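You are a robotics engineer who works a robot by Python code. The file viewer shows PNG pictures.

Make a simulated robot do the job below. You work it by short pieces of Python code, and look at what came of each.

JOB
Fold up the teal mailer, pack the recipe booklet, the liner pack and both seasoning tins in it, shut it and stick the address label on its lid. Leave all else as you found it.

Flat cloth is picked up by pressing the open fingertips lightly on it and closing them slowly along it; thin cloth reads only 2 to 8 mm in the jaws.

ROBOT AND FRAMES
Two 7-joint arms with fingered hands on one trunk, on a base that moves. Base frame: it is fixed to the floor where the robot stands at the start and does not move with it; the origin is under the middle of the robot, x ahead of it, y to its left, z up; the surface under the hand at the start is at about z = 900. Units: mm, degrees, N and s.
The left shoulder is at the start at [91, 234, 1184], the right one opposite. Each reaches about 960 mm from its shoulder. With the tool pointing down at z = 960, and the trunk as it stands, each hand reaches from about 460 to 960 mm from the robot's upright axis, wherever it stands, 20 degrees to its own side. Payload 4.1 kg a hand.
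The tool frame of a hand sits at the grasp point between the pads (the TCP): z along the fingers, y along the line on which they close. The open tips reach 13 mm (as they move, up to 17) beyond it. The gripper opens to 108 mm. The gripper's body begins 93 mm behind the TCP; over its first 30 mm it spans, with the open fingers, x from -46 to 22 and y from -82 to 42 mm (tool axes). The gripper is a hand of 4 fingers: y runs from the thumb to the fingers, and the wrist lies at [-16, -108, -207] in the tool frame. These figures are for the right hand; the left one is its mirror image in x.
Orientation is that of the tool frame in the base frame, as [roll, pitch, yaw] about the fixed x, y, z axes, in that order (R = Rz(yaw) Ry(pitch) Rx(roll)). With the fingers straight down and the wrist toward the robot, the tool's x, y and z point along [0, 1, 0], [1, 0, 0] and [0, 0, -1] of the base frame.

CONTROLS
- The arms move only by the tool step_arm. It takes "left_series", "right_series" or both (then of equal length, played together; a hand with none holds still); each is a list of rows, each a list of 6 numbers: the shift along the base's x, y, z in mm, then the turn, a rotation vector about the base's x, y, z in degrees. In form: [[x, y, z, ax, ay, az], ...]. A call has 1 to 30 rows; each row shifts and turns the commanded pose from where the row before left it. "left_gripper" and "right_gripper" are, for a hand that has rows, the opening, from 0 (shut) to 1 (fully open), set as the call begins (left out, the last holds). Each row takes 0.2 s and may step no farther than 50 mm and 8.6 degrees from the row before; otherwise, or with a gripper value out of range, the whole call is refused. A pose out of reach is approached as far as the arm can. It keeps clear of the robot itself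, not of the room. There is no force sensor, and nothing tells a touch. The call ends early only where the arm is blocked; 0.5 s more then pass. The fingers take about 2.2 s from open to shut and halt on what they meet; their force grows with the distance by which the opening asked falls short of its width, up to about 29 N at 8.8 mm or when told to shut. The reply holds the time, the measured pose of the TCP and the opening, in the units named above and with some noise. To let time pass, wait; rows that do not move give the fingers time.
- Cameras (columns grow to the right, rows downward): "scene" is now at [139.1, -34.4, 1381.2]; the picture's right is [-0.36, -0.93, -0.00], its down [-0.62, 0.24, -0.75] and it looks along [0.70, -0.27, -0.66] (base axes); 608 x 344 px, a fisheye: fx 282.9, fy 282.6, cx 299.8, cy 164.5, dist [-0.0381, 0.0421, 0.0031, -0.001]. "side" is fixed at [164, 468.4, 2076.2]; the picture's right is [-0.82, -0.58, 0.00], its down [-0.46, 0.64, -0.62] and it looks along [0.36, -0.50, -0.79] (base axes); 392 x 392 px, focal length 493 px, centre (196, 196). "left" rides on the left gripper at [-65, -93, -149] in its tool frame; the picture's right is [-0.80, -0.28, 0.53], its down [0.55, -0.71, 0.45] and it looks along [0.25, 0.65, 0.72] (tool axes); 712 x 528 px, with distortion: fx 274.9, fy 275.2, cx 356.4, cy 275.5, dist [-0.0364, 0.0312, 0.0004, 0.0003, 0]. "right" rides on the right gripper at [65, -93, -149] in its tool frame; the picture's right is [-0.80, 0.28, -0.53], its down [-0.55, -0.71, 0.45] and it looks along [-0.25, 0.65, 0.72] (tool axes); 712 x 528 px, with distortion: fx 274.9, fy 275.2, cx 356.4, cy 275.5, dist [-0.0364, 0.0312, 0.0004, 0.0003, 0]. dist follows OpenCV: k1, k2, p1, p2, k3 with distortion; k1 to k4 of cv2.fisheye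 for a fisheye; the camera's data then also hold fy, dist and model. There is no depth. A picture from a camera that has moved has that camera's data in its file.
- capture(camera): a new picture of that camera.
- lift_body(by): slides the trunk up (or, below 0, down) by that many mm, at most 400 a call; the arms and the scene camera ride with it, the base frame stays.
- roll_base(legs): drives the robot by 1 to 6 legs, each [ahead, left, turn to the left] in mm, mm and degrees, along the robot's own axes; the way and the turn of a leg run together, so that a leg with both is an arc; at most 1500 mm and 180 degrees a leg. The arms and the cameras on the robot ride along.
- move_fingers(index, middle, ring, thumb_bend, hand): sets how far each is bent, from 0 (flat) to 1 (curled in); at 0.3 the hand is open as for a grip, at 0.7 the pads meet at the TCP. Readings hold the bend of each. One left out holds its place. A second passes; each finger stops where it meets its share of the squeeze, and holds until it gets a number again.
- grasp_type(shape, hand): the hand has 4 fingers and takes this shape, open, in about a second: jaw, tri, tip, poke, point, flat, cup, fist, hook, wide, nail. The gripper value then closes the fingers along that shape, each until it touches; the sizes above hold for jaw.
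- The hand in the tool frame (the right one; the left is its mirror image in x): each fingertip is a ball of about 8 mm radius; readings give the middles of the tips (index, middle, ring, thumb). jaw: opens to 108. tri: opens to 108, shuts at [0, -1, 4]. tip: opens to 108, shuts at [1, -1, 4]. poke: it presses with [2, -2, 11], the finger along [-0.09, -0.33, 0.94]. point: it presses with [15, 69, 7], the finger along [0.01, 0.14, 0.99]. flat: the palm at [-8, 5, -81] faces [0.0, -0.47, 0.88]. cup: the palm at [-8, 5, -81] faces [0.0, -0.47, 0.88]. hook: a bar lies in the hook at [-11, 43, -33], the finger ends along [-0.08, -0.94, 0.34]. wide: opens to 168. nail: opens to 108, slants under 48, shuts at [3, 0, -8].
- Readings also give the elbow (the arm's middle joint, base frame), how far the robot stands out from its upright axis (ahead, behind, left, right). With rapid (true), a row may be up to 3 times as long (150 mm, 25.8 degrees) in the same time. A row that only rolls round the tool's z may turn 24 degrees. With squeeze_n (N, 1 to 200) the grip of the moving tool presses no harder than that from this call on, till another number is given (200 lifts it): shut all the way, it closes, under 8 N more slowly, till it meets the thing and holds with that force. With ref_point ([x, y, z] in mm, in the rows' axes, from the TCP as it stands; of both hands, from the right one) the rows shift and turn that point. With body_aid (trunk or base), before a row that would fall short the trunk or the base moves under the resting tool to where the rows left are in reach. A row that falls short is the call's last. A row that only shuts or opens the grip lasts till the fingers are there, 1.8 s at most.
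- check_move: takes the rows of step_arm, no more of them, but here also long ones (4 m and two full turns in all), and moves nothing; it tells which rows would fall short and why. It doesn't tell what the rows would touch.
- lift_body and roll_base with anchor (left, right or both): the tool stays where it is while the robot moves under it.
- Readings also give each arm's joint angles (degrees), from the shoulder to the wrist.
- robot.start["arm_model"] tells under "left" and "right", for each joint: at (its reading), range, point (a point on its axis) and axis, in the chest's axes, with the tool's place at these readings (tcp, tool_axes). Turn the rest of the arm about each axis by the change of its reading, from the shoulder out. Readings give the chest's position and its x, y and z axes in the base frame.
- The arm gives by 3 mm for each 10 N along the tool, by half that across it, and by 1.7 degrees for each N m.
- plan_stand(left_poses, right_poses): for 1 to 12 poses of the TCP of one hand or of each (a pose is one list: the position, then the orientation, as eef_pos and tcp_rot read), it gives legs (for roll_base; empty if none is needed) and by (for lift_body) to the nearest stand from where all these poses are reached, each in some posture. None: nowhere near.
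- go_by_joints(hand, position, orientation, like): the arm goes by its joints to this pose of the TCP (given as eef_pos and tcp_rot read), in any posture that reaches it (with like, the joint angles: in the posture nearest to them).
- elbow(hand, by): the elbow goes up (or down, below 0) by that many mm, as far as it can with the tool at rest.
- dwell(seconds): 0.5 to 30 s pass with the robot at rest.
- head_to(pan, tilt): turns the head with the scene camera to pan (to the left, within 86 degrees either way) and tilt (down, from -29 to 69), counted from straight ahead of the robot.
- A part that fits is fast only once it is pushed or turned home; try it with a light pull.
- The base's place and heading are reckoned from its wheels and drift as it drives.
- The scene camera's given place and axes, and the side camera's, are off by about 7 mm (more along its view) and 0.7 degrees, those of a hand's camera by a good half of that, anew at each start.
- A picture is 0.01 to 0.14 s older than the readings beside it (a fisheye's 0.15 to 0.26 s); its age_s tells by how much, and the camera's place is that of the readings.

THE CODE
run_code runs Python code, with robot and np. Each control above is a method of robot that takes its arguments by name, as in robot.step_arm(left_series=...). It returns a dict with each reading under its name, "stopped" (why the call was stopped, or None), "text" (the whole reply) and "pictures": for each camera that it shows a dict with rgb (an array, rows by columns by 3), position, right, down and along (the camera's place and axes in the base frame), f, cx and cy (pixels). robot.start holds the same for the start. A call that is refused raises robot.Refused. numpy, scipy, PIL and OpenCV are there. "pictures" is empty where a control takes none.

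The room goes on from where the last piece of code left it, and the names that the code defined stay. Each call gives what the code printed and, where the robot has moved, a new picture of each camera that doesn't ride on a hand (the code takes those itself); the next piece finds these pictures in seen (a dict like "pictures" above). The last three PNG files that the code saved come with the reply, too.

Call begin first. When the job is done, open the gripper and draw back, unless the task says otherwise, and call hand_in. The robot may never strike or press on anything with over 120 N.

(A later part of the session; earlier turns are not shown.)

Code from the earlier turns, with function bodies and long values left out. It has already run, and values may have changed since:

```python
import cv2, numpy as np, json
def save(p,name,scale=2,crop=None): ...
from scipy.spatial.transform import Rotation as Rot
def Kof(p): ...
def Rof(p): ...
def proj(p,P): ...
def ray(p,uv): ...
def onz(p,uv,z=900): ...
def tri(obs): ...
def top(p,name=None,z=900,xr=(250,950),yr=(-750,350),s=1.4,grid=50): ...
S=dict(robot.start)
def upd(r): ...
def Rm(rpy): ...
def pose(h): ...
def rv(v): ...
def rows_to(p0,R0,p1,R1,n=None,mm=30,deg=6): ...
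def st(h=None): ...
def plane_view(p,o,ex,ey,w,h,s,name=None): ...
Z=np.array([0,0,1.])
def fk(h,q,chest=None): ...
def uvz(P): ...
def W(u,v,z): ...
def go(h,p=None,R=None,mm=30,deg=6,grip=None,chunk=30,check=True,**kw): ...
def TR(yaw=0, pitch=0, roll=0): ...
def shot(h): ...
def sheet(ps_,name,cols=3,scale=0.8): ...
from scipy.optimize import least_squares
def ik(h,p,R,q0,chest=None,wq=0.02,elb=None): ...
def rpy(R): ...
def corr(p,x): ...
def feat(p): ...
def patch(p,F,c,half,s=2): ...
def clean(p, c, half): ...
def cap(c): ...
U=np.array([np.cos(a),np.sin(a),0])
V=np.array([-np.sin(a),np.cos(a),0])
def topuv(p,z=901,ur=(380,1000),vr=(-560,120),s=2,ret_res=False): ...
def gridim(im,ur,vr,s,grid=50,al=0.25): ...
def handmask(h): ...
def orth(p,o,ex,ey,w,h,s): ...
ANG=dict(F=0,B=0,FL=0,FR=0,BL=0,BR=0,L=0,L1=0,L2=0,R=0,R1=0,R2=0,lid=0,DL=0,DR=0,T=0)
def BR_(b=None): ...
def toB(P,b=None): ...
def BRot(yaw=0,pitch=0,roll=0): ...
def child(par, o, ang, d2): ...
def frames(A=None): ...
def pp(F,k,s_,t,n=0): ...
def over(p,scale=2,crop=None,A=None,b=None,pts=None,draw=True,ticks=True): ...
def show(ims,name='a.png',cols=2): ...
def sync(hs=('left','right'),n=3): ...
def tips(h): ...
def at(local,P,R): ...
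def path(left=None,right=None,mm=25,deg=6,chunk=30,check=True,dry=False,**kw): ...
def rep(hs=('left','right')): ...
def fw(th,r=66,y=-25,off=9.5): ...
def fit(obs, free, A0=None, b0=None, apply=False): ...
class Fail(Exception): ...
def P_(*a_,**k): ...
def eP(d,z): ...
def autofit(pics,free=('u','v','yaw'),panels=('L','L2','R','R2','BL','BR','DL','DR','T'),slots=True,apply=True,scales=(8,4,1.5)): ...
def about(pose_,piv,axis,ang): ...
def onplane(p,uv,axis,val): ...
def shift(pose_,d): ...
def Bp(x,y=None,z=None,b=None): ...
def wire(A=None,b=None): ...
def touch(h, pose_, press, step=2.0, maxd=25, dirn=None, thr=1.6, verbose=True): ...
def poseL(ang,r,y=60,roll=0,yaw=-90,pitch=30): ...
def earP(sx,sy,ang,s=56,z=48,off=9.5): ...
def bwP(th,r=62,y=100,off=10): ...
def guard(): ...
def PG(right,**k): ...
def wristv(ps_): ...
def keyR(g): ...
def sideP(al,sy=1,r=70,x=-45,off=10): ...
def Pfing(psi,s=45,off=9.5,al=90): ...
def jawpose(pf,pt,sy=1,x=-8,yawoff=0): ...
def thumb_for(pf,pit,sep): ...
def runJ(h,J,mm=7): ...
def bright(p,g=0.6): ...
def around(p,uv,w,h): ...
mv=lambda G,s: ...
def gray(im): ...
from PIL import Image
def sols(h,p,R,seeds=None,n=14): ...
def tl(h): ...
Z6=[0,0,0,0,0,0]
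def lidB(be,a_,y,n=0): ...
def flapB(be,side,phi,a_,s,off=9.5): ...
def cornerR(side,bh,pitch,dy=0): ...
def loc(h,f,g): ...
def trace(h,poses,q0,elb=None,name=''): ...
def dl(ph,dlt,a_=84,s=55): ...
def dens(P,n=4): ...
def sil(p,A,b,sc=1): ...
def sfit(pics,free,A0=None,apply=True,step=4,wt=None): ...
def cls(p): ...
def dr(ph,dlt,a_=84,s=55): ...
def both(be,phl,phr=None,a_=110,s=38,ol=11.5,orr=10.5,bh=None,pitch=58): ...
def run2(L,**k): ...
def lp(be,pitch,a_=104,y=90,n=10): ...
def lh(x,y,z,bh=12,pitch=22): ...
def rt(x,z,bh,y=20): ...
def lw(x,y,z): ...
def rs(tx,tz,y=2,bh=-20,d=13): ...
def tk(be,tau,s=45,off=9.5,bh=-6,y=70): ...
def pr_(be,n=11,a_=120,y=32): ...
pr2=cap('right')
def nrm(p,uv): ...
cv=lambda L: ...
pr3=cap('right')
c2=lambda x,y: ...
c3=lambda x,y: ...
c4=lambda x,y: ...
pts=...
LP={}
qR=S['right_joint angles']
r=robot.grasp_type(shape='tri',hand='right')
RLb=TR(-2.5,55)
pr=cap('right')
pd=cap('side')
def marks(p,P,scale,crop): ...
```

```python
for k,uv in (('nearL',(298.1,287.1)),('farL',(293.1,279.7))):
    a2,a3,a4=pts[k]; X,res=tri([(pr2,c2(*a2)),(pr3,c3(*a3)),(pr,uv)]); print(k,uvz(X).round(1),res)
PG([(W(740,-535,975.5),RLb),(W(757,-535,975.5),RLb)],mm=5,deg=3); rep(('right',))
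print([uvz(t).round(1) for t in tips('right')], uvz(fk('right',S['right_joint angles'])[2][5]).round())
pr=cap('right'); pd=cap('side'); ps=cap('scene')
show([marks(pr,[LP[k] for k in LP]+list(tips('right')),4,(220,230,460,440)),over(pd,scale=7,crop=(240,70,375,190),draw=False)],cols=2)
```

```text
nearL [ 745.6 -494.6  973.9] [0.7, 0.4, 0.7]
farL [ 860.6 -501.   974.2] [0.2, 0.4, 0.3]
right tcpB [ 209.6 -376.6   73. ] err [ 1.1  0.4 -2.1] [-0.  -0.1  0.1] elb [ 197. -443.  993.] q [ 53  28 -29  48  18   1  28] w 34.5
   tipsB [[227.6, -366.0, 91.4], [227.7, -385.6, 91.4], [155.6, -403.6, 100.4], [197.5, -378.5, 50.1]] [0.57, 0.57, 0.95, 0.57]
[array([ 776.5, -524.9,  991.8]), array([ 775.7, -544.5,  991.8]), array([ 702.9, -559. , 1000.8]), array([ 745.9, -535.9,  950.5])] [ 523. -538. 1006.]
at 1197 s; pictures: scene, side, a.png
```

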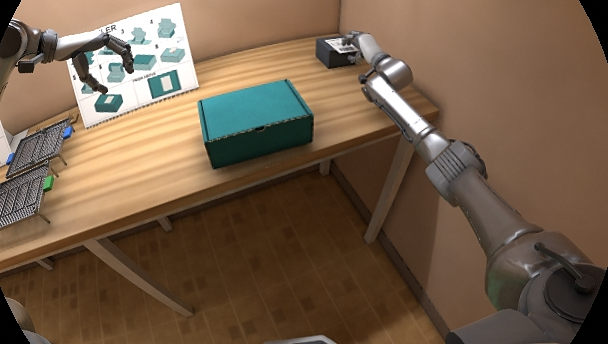

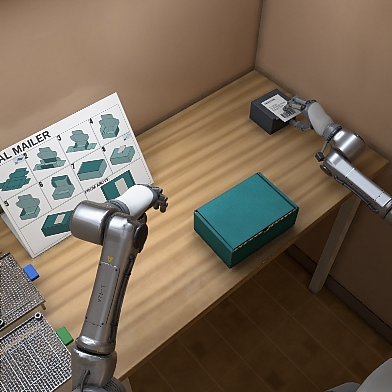

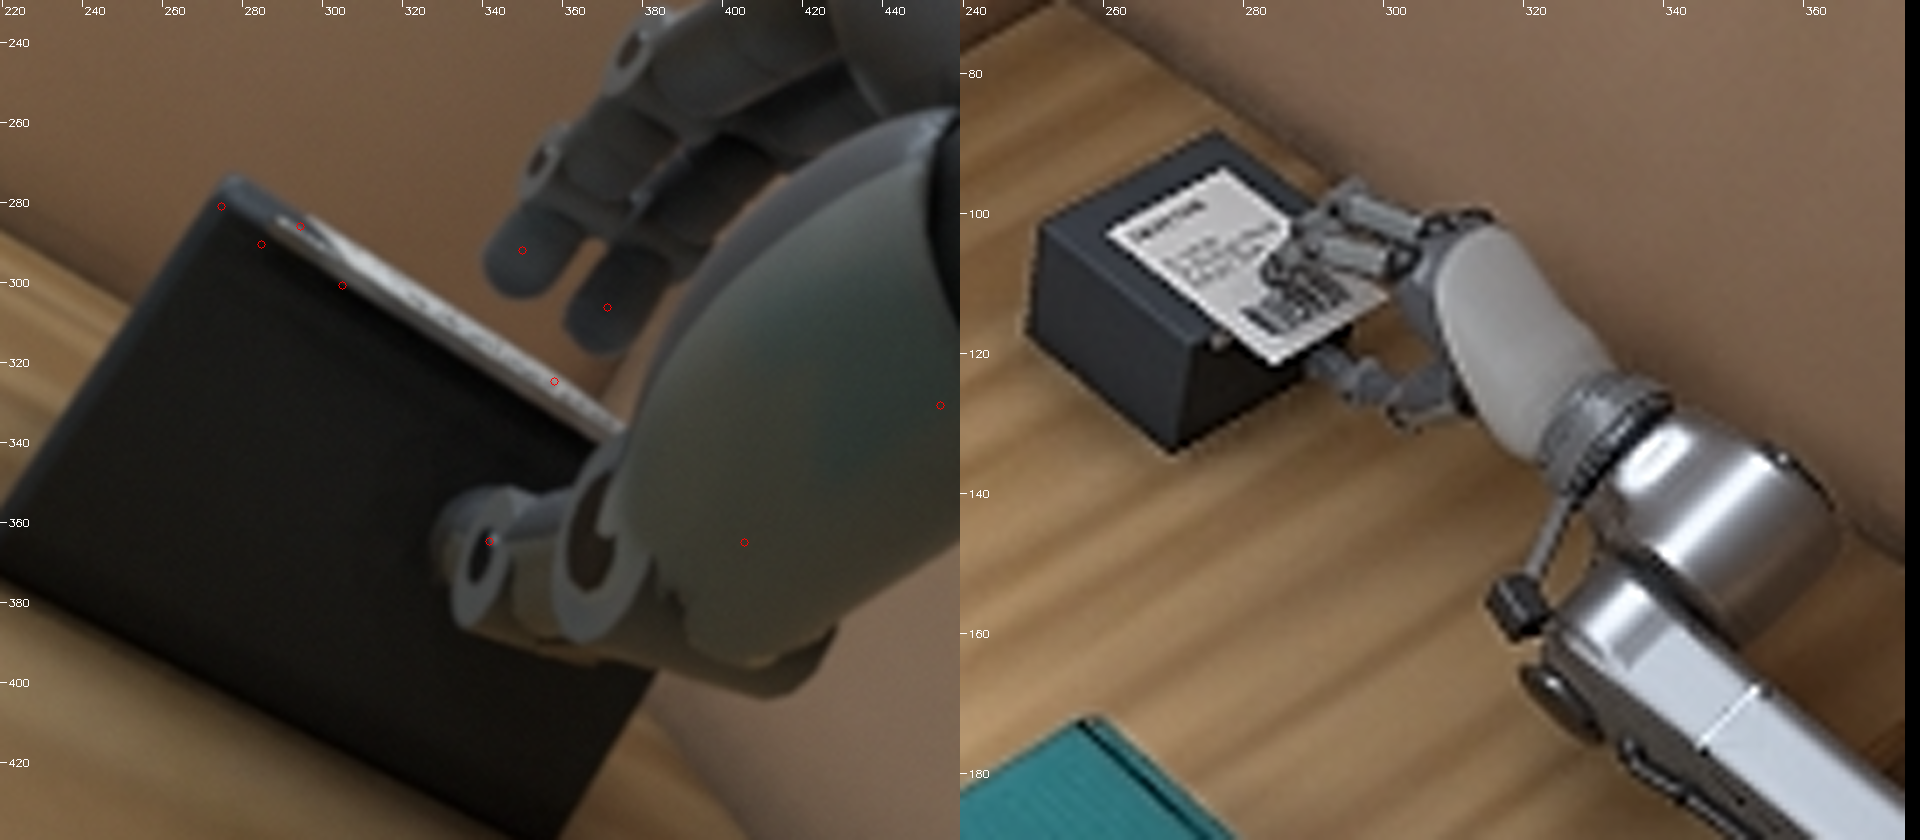

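```python
PG([(W(759,-535,978),RLb)],mm=2,deg=3)
r=robot.step_arm(right_series=[Z6]*4,right_gripper=0.13,squeeze_n=8); upd(r); rep(('right',))
print([uvz(t).round(1) for t in tips('right')])
pr0=cap('right')
show([marks(pr0,list(tips('right')),5,(260,250,440,410))],cols=1)
```

```text
right tcpB [ 211.4 -376.9   76.3] err [ 0.9  0.1 -1.3] [-0.  -0.1  0.1] elb [ 200. -443.  995.] q [ 54  28 -29  48  19   1  28] w 15.5
   tipsB [[222.0, -367.5, 85.8], [223.0, -386.4, 86.4], [157.4, -403.9, 103.7], [205.6, -377.0, 61.9]] [0.65, 0.65, 0.95, 0.64]
[array([ 770.9, -526. ,  986.2]), array([ 771. , -545. ,  986.8]), array([ 704.7, -559.4, 1004.1]), array([ 754.1, -534.7,  962.3])]
at 1199 s; pictures: scene, side, a.png
```

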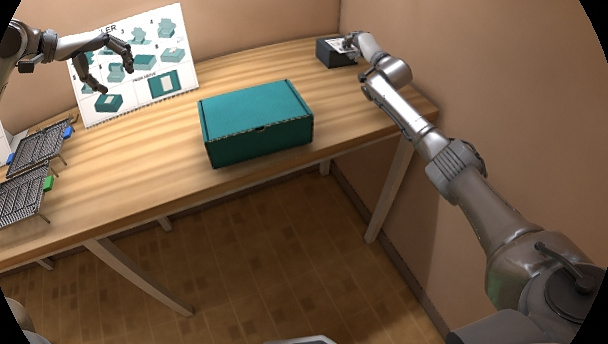

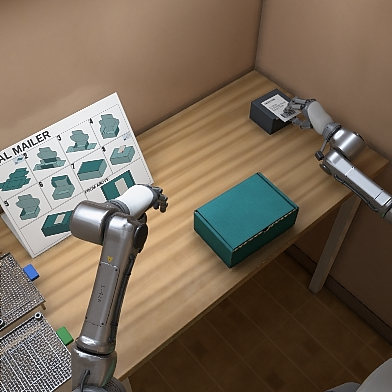

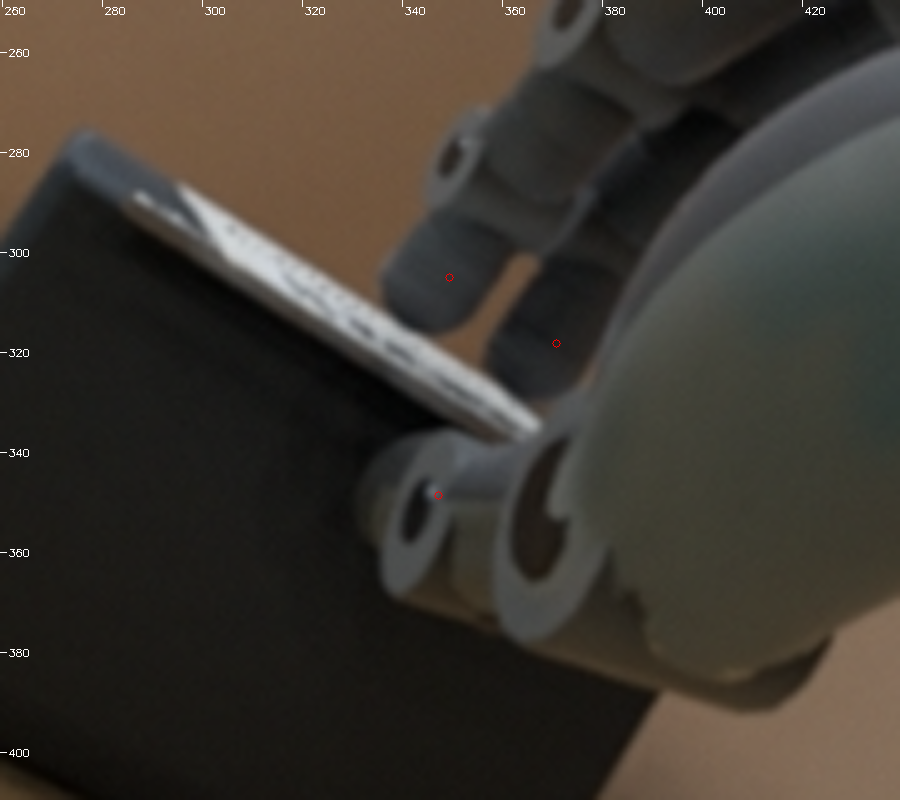

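```python
r=robot.step_arm(right_series=[Z6]*6,right_gripper=0.0,squeeze_n=10); upd(r); rep(('right',))
print([uvz(t).round(1) for t in tips('right')])
pr0=cap('right'); pd=cap('side')
show([marks(pr0,list(tips('right')),5,(260,250,440,410)),over(pd,scale=7,crop=(240,70,375,185),draw=False)],cols=2)
```

```text
right tcpB [ 210.6 -376.3   76.7] err [ 0.   0.7 -0.9] [-0.2 -0.6  0.1] elb [ 198. -440.  989.] q [ 54  28 -29  47  19   2  27] w 7.8
   tipsB [[216.9, -367.2, 82.4], [219.6, -386.3, 81.6], [149.2, -404.0, 113.1], [205.8, -375.6, 67.2]] [0.7, 0.69, 1.0, 0.67]
[array([ 765.8, -525.5,  982.8]), array([ 767.7, -544.7,  982. ]), array([ 696.5, -559.1, 1013.5]), array([ 754.3, -533.4,  967.6])]
at 1201 s; pictures: scene, side, a.png
```

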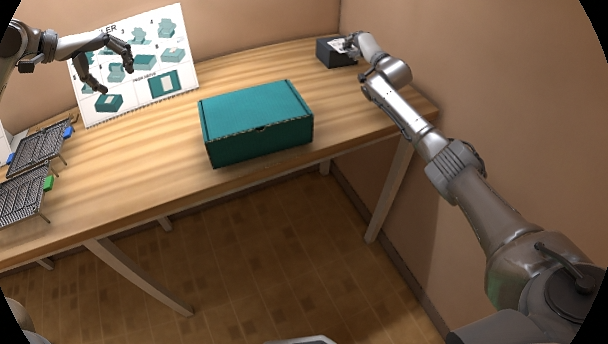

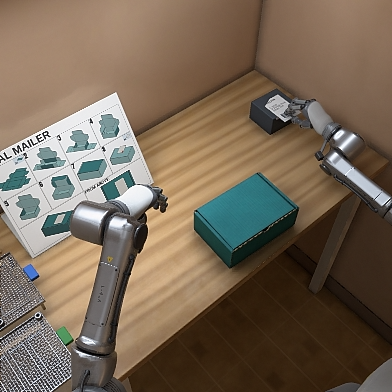

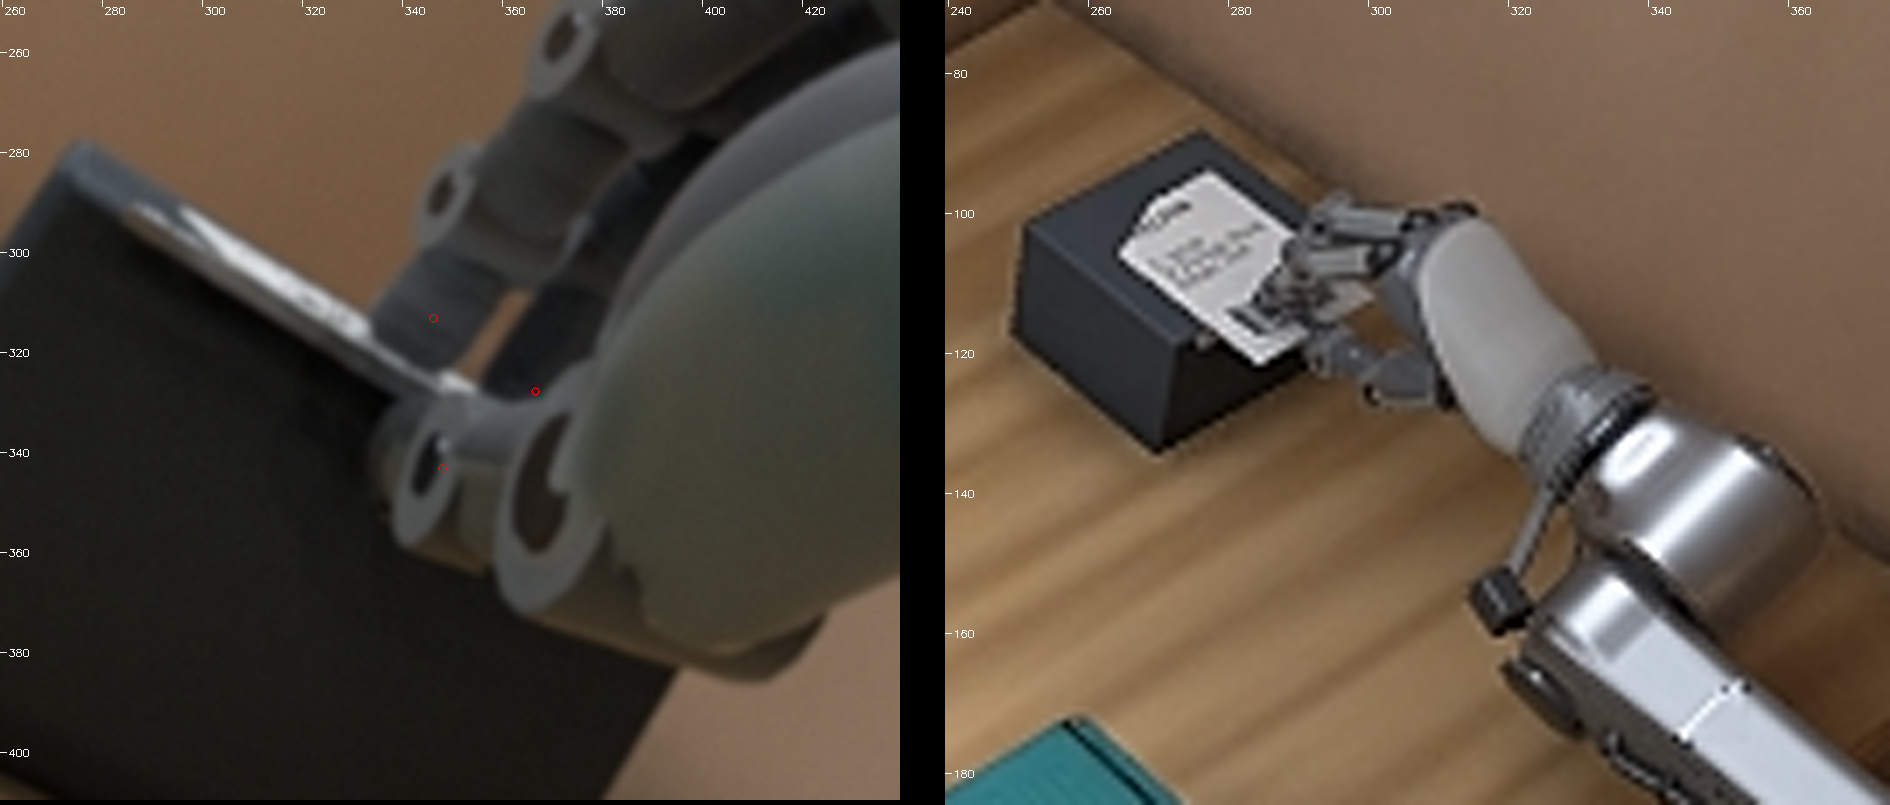

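```python
PG([(W(750,-535,983),TR(-2.5,56)),(W(741,-535,992),TR(-2.5,58))],mm=2.5,deg=2); rep(('right',))
print([uvz(t).round(1) for t in tips('right')])
pr0=cap('right'); pd=cap('side')
show([marks(pr0,list(tips('right')),4,(230,240,450,440)),over(pd,scale=7,crop=(240,70,375,185),draw=False)],cols=2)
```

```text
right tcpB [ 191.2 -378.4   89.7] err [-1.3 -0.6 -1.9] [-0.3  0.1  0.1] elb [ 178. -448.  973.] q [ 50  29 -24  55  15   0  27] w 4.7
   tipsB [[198.2, -369.6, 93.4], [197.4, -386.8, 94.4], [128.4, -406.0, 123.6], [188.5, -377.4, 82.0]] [0.7, 0.7, 1.0, 0.67]
[array([ 747. , -527.1,  993.8]), array([ 745.4, -544.2,  994.8]), array([ 675.6, -560.1, 1024. ]), array([ 737. , -534.3,  982.4])]
at 1206 s; pictures: scene, side, a.png
```

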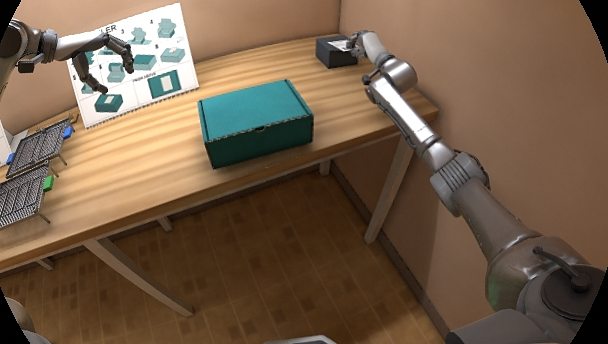

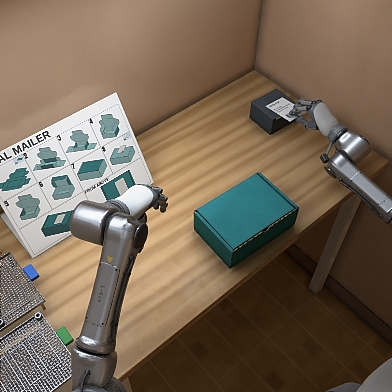

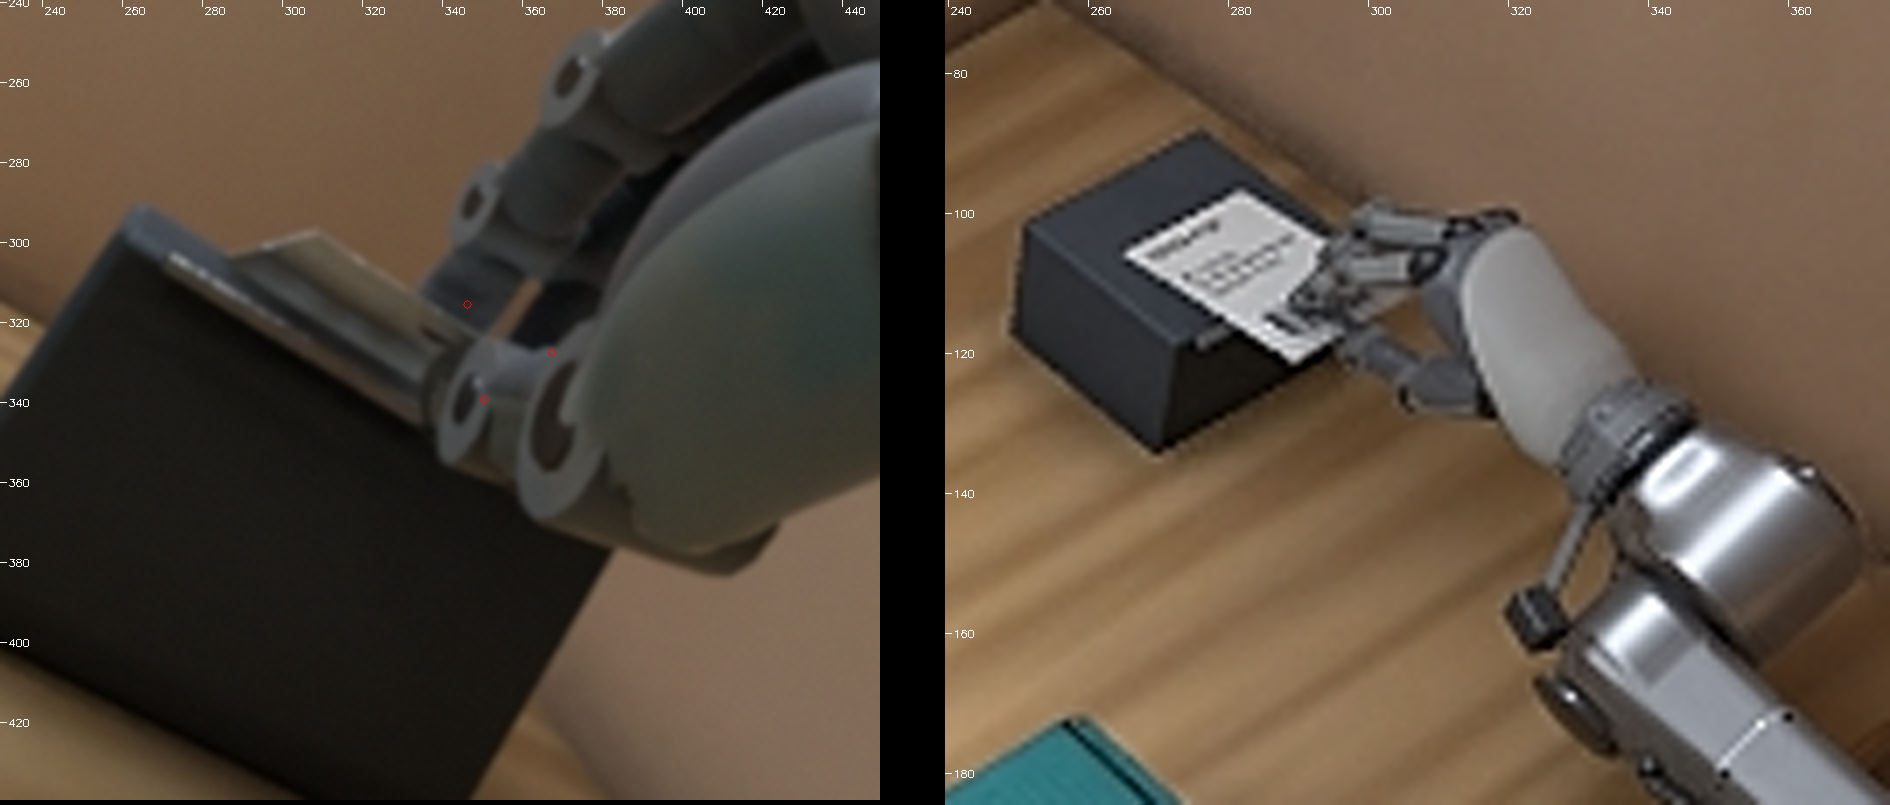

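```python
PG([(W(733,-535,1015),TR(-2.5,63)),(W(722,-535,1045),TR(-2.5,68)),(W(705,-520,1075),TR(-2.5,70))],mm=5,deg=2); rep(('right',))
print([uvz(t).round(1) for t in tips('right')])
pr0=cap('right'); pd=cap('side')
show([marks(pr0,list(tips('right')),4,(200,220,440,440)),over(pd,scale=7,crop=(240,60,375,185),draw=False)],cols=2)
```

```text
right tcpB [ 156.3 -364.   173.5] err [ 0.4  0.6 -1.1] [-0.   0.   0.1] elb [ 158. -439.  942.] q [ 44  26 -12  70   9  -2  24] w 1.2
   tipsB [[161.2, -354.5, 176.4], [161.9, -373.3, 177.4], [87.8, -391.8, 193.5], [156.5, -363.1, 166.9]] [0.71, 0.71, 1.0, 0.69]
[array([ 710.8, -510.2, 1076.8]), array([ 710.6, -529. , 1077.8]), array([ 635.8, -543.9, 1093.9]), array([ 705.7, -518.6, 1067.3])]
at 1213 s; pictures: scene, side, a.png
```

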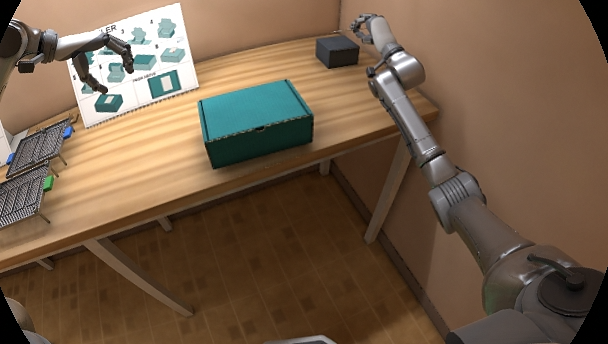

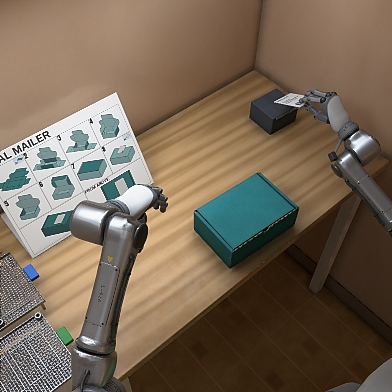

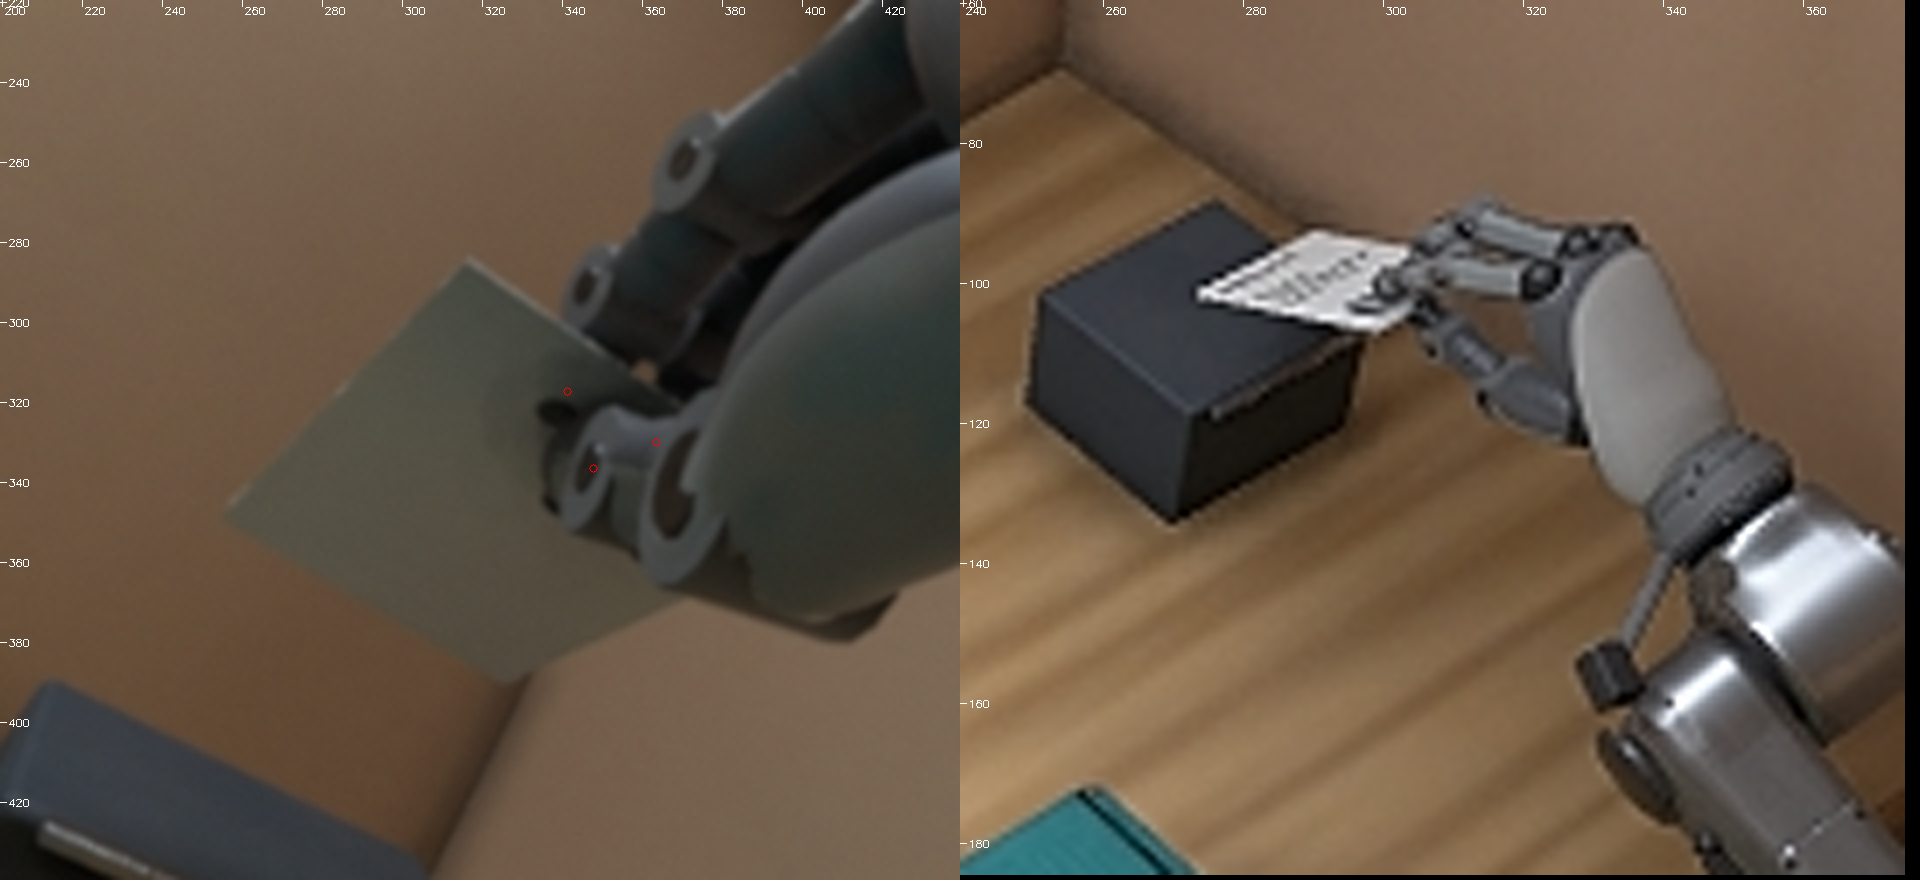

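```python
LW,LL=79.,115.5
LC={'nearL':(-LL/2,LW/2,0),'farL':(LL/2,LW/2,0),'farR':(LL/2,-LW/2,0),'nearR':(-LL/2,-LW/2,0)}
def labfit(obs,c0,R0,extra=None):
    def f(x):
        R=rv(x[3:])@R0; out=[]
        for p,k,uv,w in obs: out+=list(w*(proj(p,(x[:3]+R@np.array(LC[k]))[None])[0]-np.array(uv)))
        if extra: out+=list(extra(x[:3],R))
        return out
    s=least_squares(f,list(c0)+[0,0,0]); return s.x[:3],rv(s.x[3:])@R0,s.fun.round(1)
p,R=pose('right')
R0=np.array([U,V,Z]).T@rv([0,25,0])
obs=[(pr0,'nearL',(316.5,283.5),1),(pr0,'farL',(254.5,348.2),1),(pr0,'farR',(326,390.5),1),(pd,'farL',(273,101),1),(pd,'farR',(290,91.8),1),(pd,'nearL',(298.3,106.6),1)]
c,RLab,res=labfit(obs,p+U*40-Z*20,R0); print(uvz(c).round(1),res)
cT_,RT_=R.T@(c-p),R.T@RLab
print('tool frame centre',cT_.round(1)); print(RT_.round(3))
print('euler in table frame',Rot.from_matrix(np.array([U,V,Z])@RLab).as_euler('xyz',degrees=True).round(1))
print('tips in label frame',((np.array(tips('right'))-c)@RLab).round(1))
r=robot.step_arm(right_series=[Z6]*3,squeeze_n=6); upd(r); rep(('right',))
```

```text
[ 747.3 -522.  1056.1] [-0.2  0.1 -0.7 -0.3  0.4  0.2 -0.2 -0.4  0.4 -0.4  0.8 -0.8]
tool frame centre [-0.8 -2.4 45.5]
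[[ 0.01   1.    -0.027]
 [-0.106  0.028  0.994]
 [ 0.994 -0.007  0.107]]
euler in table frame [ 1.8 26.1 -1.7]
tips in label frame [[ -42.2   10.8    2. ]
 [ -42.3   -8.     3.7]
 [-116.2  -25.8  -14. ]
 [ -42.5    1.9   -8.3]]
right tcpB [ 156.3 -364.1  173.5] err [ 0.5  0.5 -1.1] [-0. -0. -0.] elb [ 158. -439.  942.] q [ 44  26 -12  70   9  -1  24] w 0.0
   tipsB [[161.3, -354.6, 176.4], [161.9, -373.4, 177.4], [87.8, -391.8, 193.5], [156.3, -363.0, 167.3]] [0.7, 0.71, 1.0, 0.69]
at 1214 s; pictures: scene, side
```

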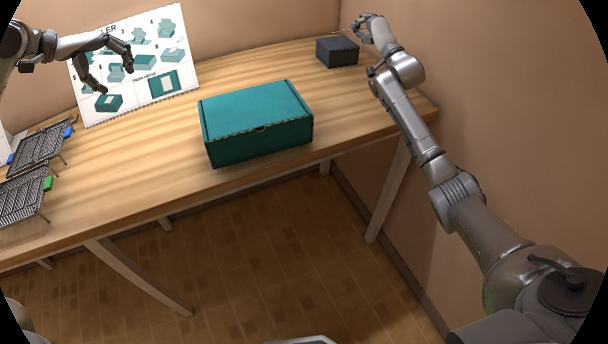

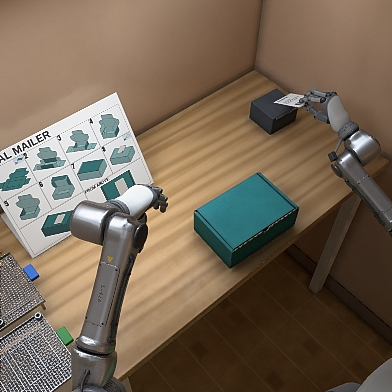

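```python
r=robot.lift_body(by=110); upd(r); print(r['stopped']); sync(); rep()
RP70=BRot(0,70)
wp=[(W(640,-400,1130),TR(-2.5,70)),(W(560,-240,1100),RP70),(Bp(-33,-20,170),RP70)]
print(path(right=wp+[(Bp(-33,-20,128),RP70),(Bp(-40,-20,108),BRot(0,58)),(Bp(-42,-20,102),BRot(0,46)),(Bp(-80,-20,104),BRot(0,46))],dry=True))
PG(wp,mm=12,deg=3); rep(('right',))
pr0=cap('right'); pd=cap('side'); ps=cap('scene')
show([marks(pr0,list(tips('right')),3.4,(150,220,440,500)),over(ps,scale=5,crop=(180,90,370,250),draw=False)],cols=2)
```

```text
None
left tcpB [ 37.1 279.9 340.1] err [ 0. -0.  0.] [-0.  0. -0.] elb [ 349.  467. 1225.] q [ 48  68 -10 106  99 -76 -10] w 53.6
   tipsB [[42.8, 243.5, 345.7], [60.0, 251.8, 345.1], [75.2, 259.5, 349.0], [27.1, 311.2, 327.4]] [0.5, 0.5, 0.5, 0.5]
right tcpB [ 156.7 -364.7  283. ] err [0.1 0.  0. ] [ 0.  -0.  -0.1] elb [ 158. -440. 1050.] q [ 44  26 -12  70   8  -2  25] w 0.0
   tipsB [[161.7, -355.2, 285.9], [162.3, -374.0, 286.9], [88.2, -392.4, 303.0], [156.7, -363.6, 276.8]] [0.7, 0.71, 1.0, 0.69]
True
right tcpB [-34.3 -20.5 172.1] err [-1.3 -0.5  2.1] [-0.  -0.   0.2] elb [  30. -331.  920.] q [ 18  13 -40 102 -75 -33  87] w 0.0
   tipsB [[-29.3, -11.0, 175.0], [-29.3, -29.6, 174.9], [-102.8, -48.2, 192.1], [-33.4, -19.9, 164.5]] [0.7, 0.7, 1.0, 0.7]
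at 1232 s; pictures: scene, side, a.png
```

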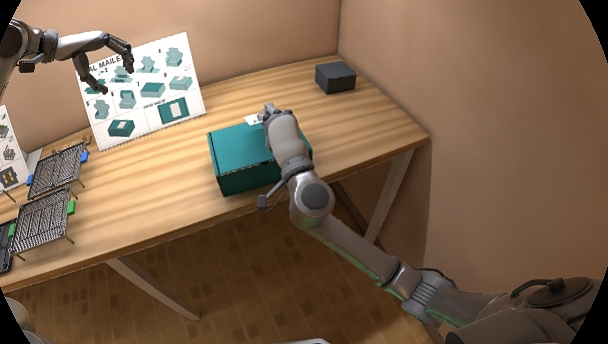

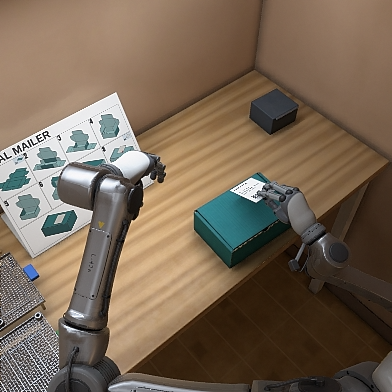

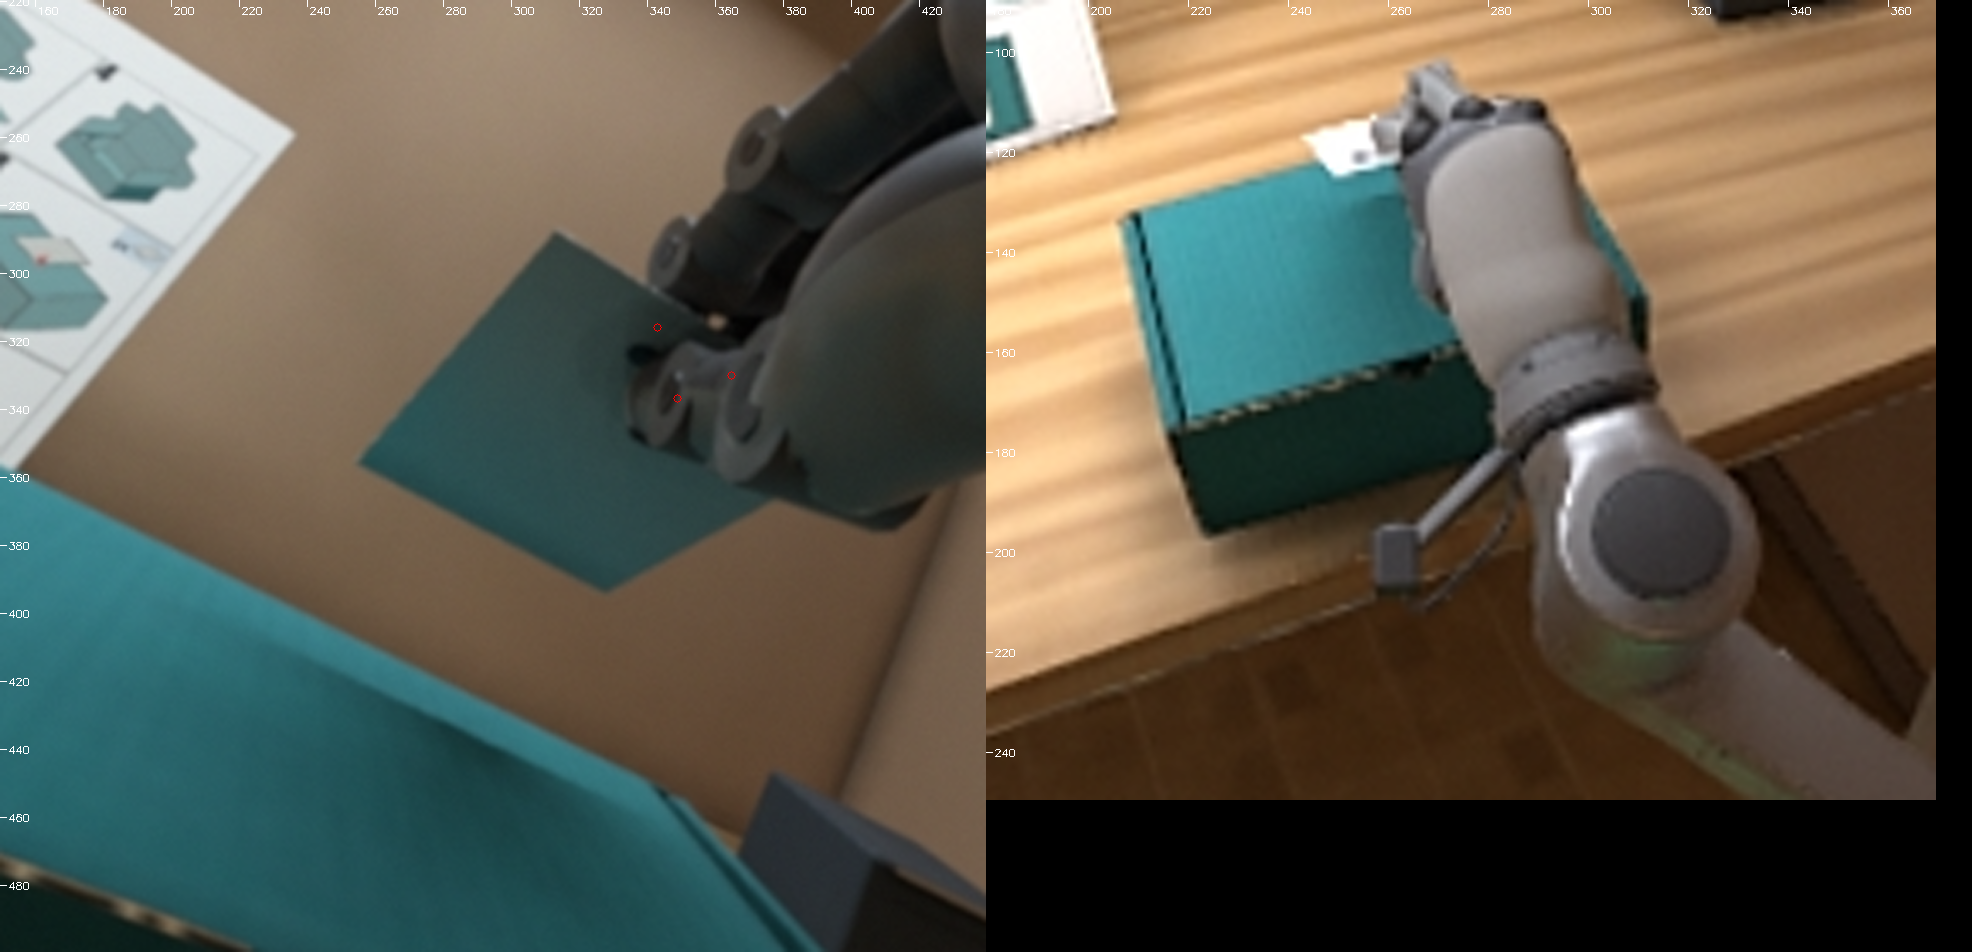

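```python
r=robot.grasp_type(shape='poke',hand='left'); upd(r); print(S['left_fingertips'],S['left_bend'])
RPk=BRot(-90,20)
r=P_(left=[(Bp(60,150,200),RPk),(Bp(75,100,160),RPk)],mm=20,deg=4); rep()
pl=cap('left'); pr0=cap('right'); pd=cap('side'); ps=cap('scene')
p,R=pose('right'); cW,RW=p+R@cT_,R@RT_
corn=[cW+RW@np.array(v_) for v_ in LC.values()]; print(toB(np.array(corn)).round(1))
show([over(pl,scale=1.35),marks(pl,corn,4,(340,150,580,370))],cols=2)
```

```text
[[-1.6, 4.9, 5.5], [9.8, -4.1, -47.7], [27.2, -8.4, -56.8], [-6.4, -1.1, -43.2]] [0.68, 0.91, 0.94, 1.0]
left tcpB [ 76.6  98.1 160.8] err [ 1.6 -1.9  0.8] [ 0.2  0.  -0.3] elb [ 399.  311. 1126.] q [ 51  40 -24  85  95 -72 -40] w 0.1
   tipsB [[73.1, 96.8, 158.0], [86.8, 119.2, 207.5], [103.5, 125.7, 213.5], [71.1, 115.4, 202.1]] [0.71, 0.93, 0.95, 1.0]
right tcpB [-34.2 -20.4 171.8] err [-1.2 -0.4  1.8] [-0.1  0.   0.2] elb [  32. -332.  919.] q [ 18  12 -40 102 -75 -33  87] w 0.0
   tipsB [[-29.3, -10.9, 174.7], [-29.2, -29.5, 174.6], [-102.7, -48.0, 191.8], [-33.4, -19.8, 164.2]] [0.7, 0.7, 1.0, 0.71]
[[-44.2  17.6 180.5]
 [ 59.6  19.1 129.7]
 [ 59.6 -59.8 127.5]
 [-44.1 -61.3 178.4]]
at 1237 s; pictures: scene, side, a.png
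```

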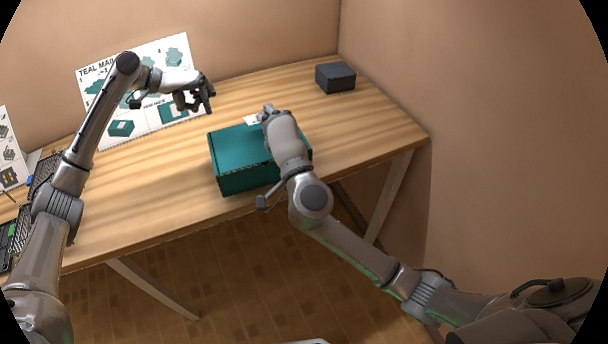

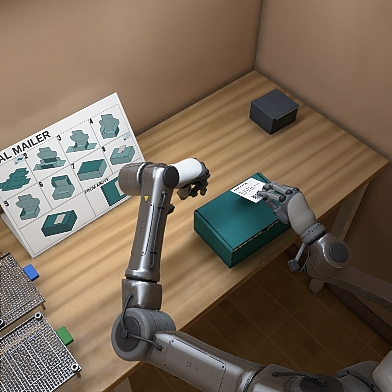

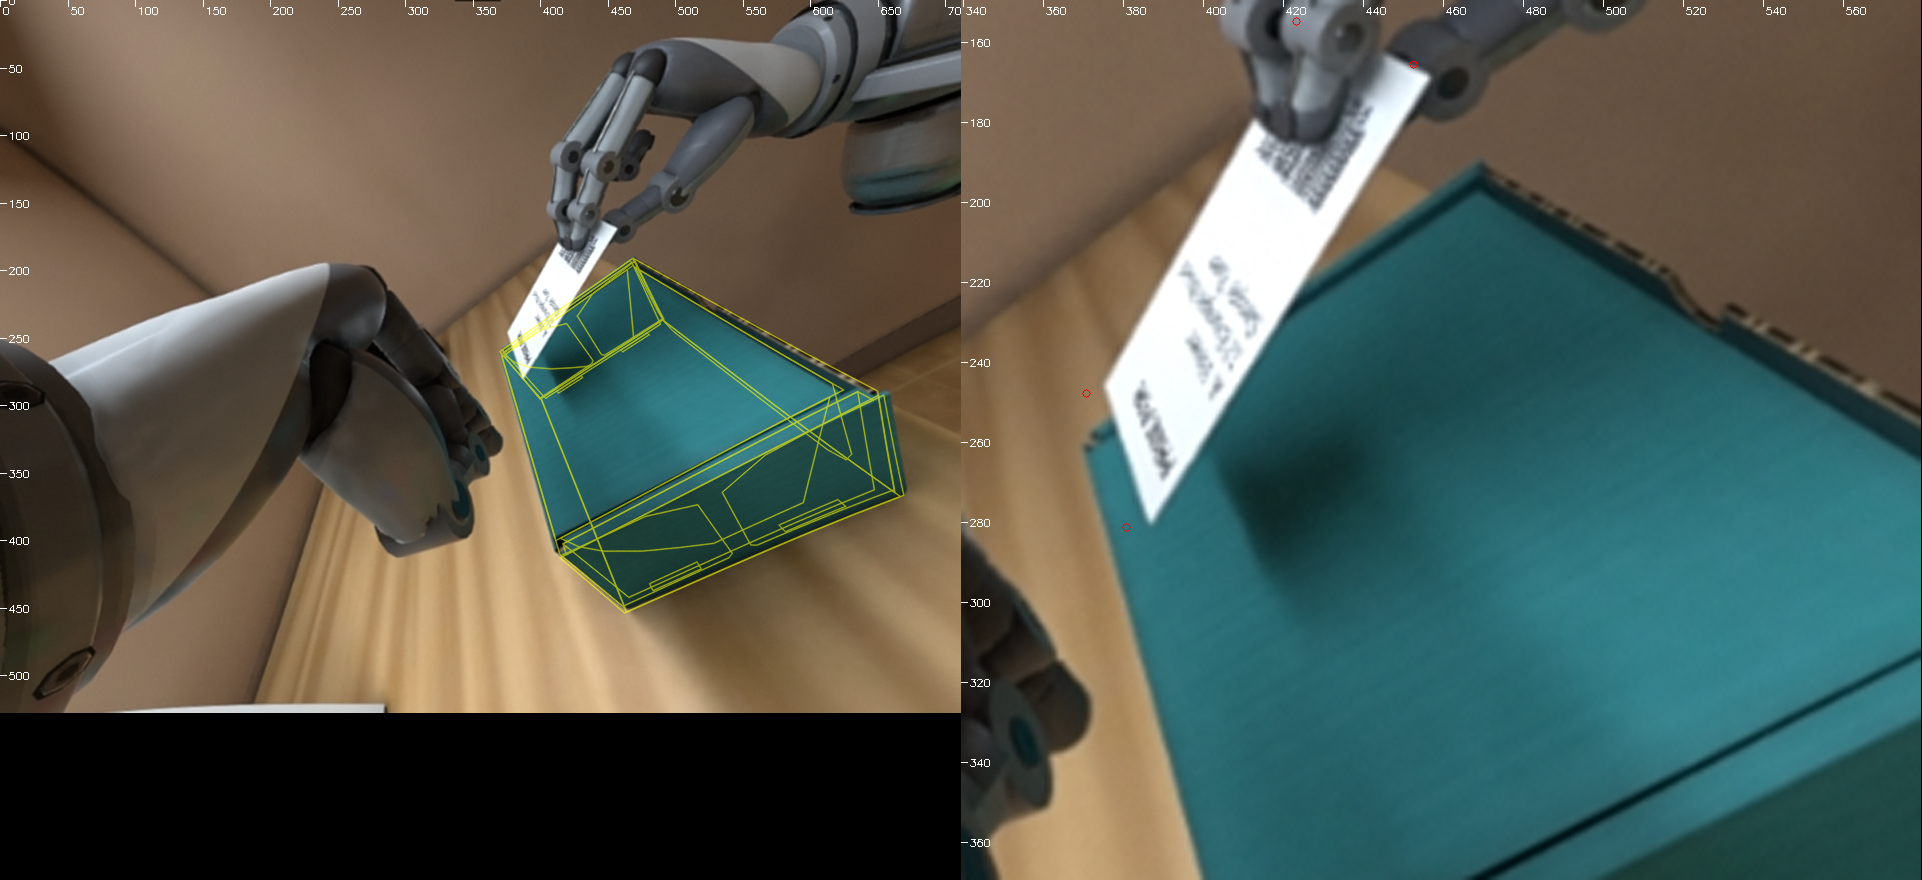

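```python
ANG.update(F=87)
A2,b2=sfit([pl,pr0,ps],('u','v','yaw'),apply=False,step=3)
obs=[(pl,'farL',(386.7,280),1),(pl,'farR',(375.3,245.3),1),(pl,'nearL',(456.7,167.5),1),(pr0,'nearL',(313.3,287.4),0.7),(pr0,'farL',(254.8,355.4),0.7),(pr0,'farR',(327.7,393.6),0.7)]
c,RLab,res=labfit(obs,cW,RW); print(res)
print(toB(np.array([c+RLab@np.array(v_) for v_ in LC.values()])).round(1))
print('euler box',Rot.from_matrix(BR_().T@RLab).as_euler('xyz',degrees=True).round(1))
# box corners seen by the left camera on the top plane
for uv in ((370.5,261.5),(469,189.5)): print(onplane(pl,uv,2,85))
im=topuv(pl,984.5,(460,680),(-300,0),3); g=gridim(im,(460,680),(-300,0),3,grid=20)
(g if isinstance(g,Image.Image) else Image.fromarray(g)).save('t.png')
```

```text
sfit {'u': 567.4, 'v': -150.4, 'yaw': -2.7}
[-0.4  1.4 -0.6  0.6  1.   0.3  1.1 -0.9 -0.4 -0.4  1.8  0.9]
[[-46.5  18.3 176.6]
 [ 56.3  15.9 124.1]
 [ 55.  -63.1 125.1]
 [-47.8 -60.7 177.6]]
euler box [-0.8 27.  -1.3]
[  81.3 -113.3   85. ]
[ -83.6 -120.6   85. ]
at 1237 s; pictures: t.png
```

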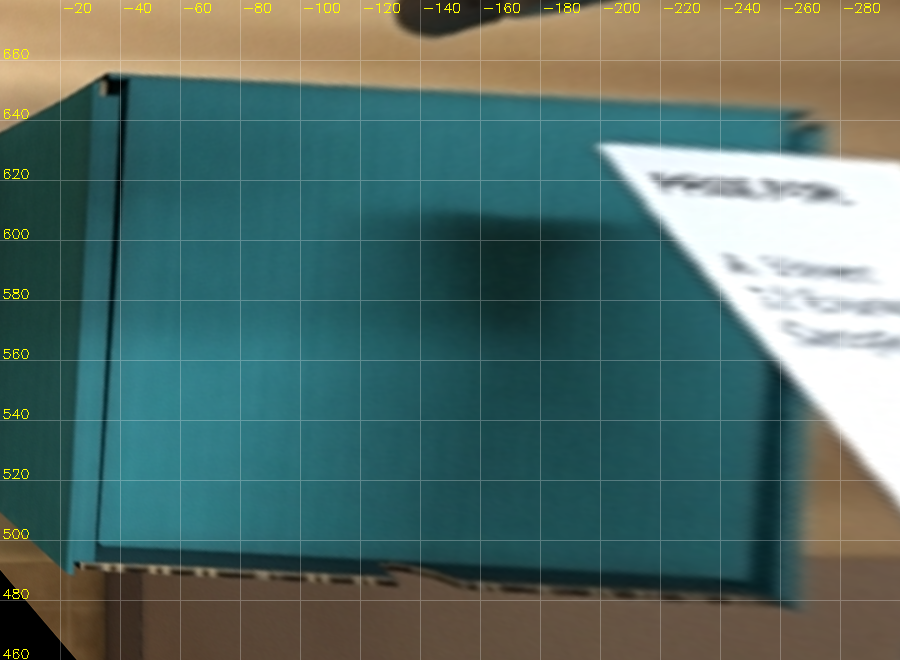

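```python
def lb(th,pitch,dx=0): return (Bp(-32.2-100*(np.cos(np.radians(th))-np.cos(np.radians(27)))+dx,-19,129.4+100*(np.sin(np.radians(th))-np.sin(np.radians(27)))),BRot(0.5,pitch))
PG([shift(lb(27,70),Z*8)],mm=6); PG([lb(27,70),lb(22,66)],mm=2.5,deg=1.5); rep(('right',))
pl=cap('left'); pr0=cap('right')
show([over(pl,scale=3.6,crop=(340,130,600,370),draw=False),over(pr0,scale=3.3,crop=(170,220,450,482),draw=False)],cols=2)
```

```text
right tcpB [-34.7 -19.7 123.4] err [ 1.1 -0.7  1.9] [-0.3 -0.1  0.2] elb [  16. -330.  912.] q [ 16  13 -40  98 -78 -31  91] w 0.0
   tipsB [[-29.7, -10.2, 125.9], [-29.5, -28.8, 125.9], [-101.5, -47.9, 148.0], [-34.4, -19.2, 115.7]] [0.7, 0.71, 1.0, 0.7]
at 1241 s; pictures: scene, side, a.png
```

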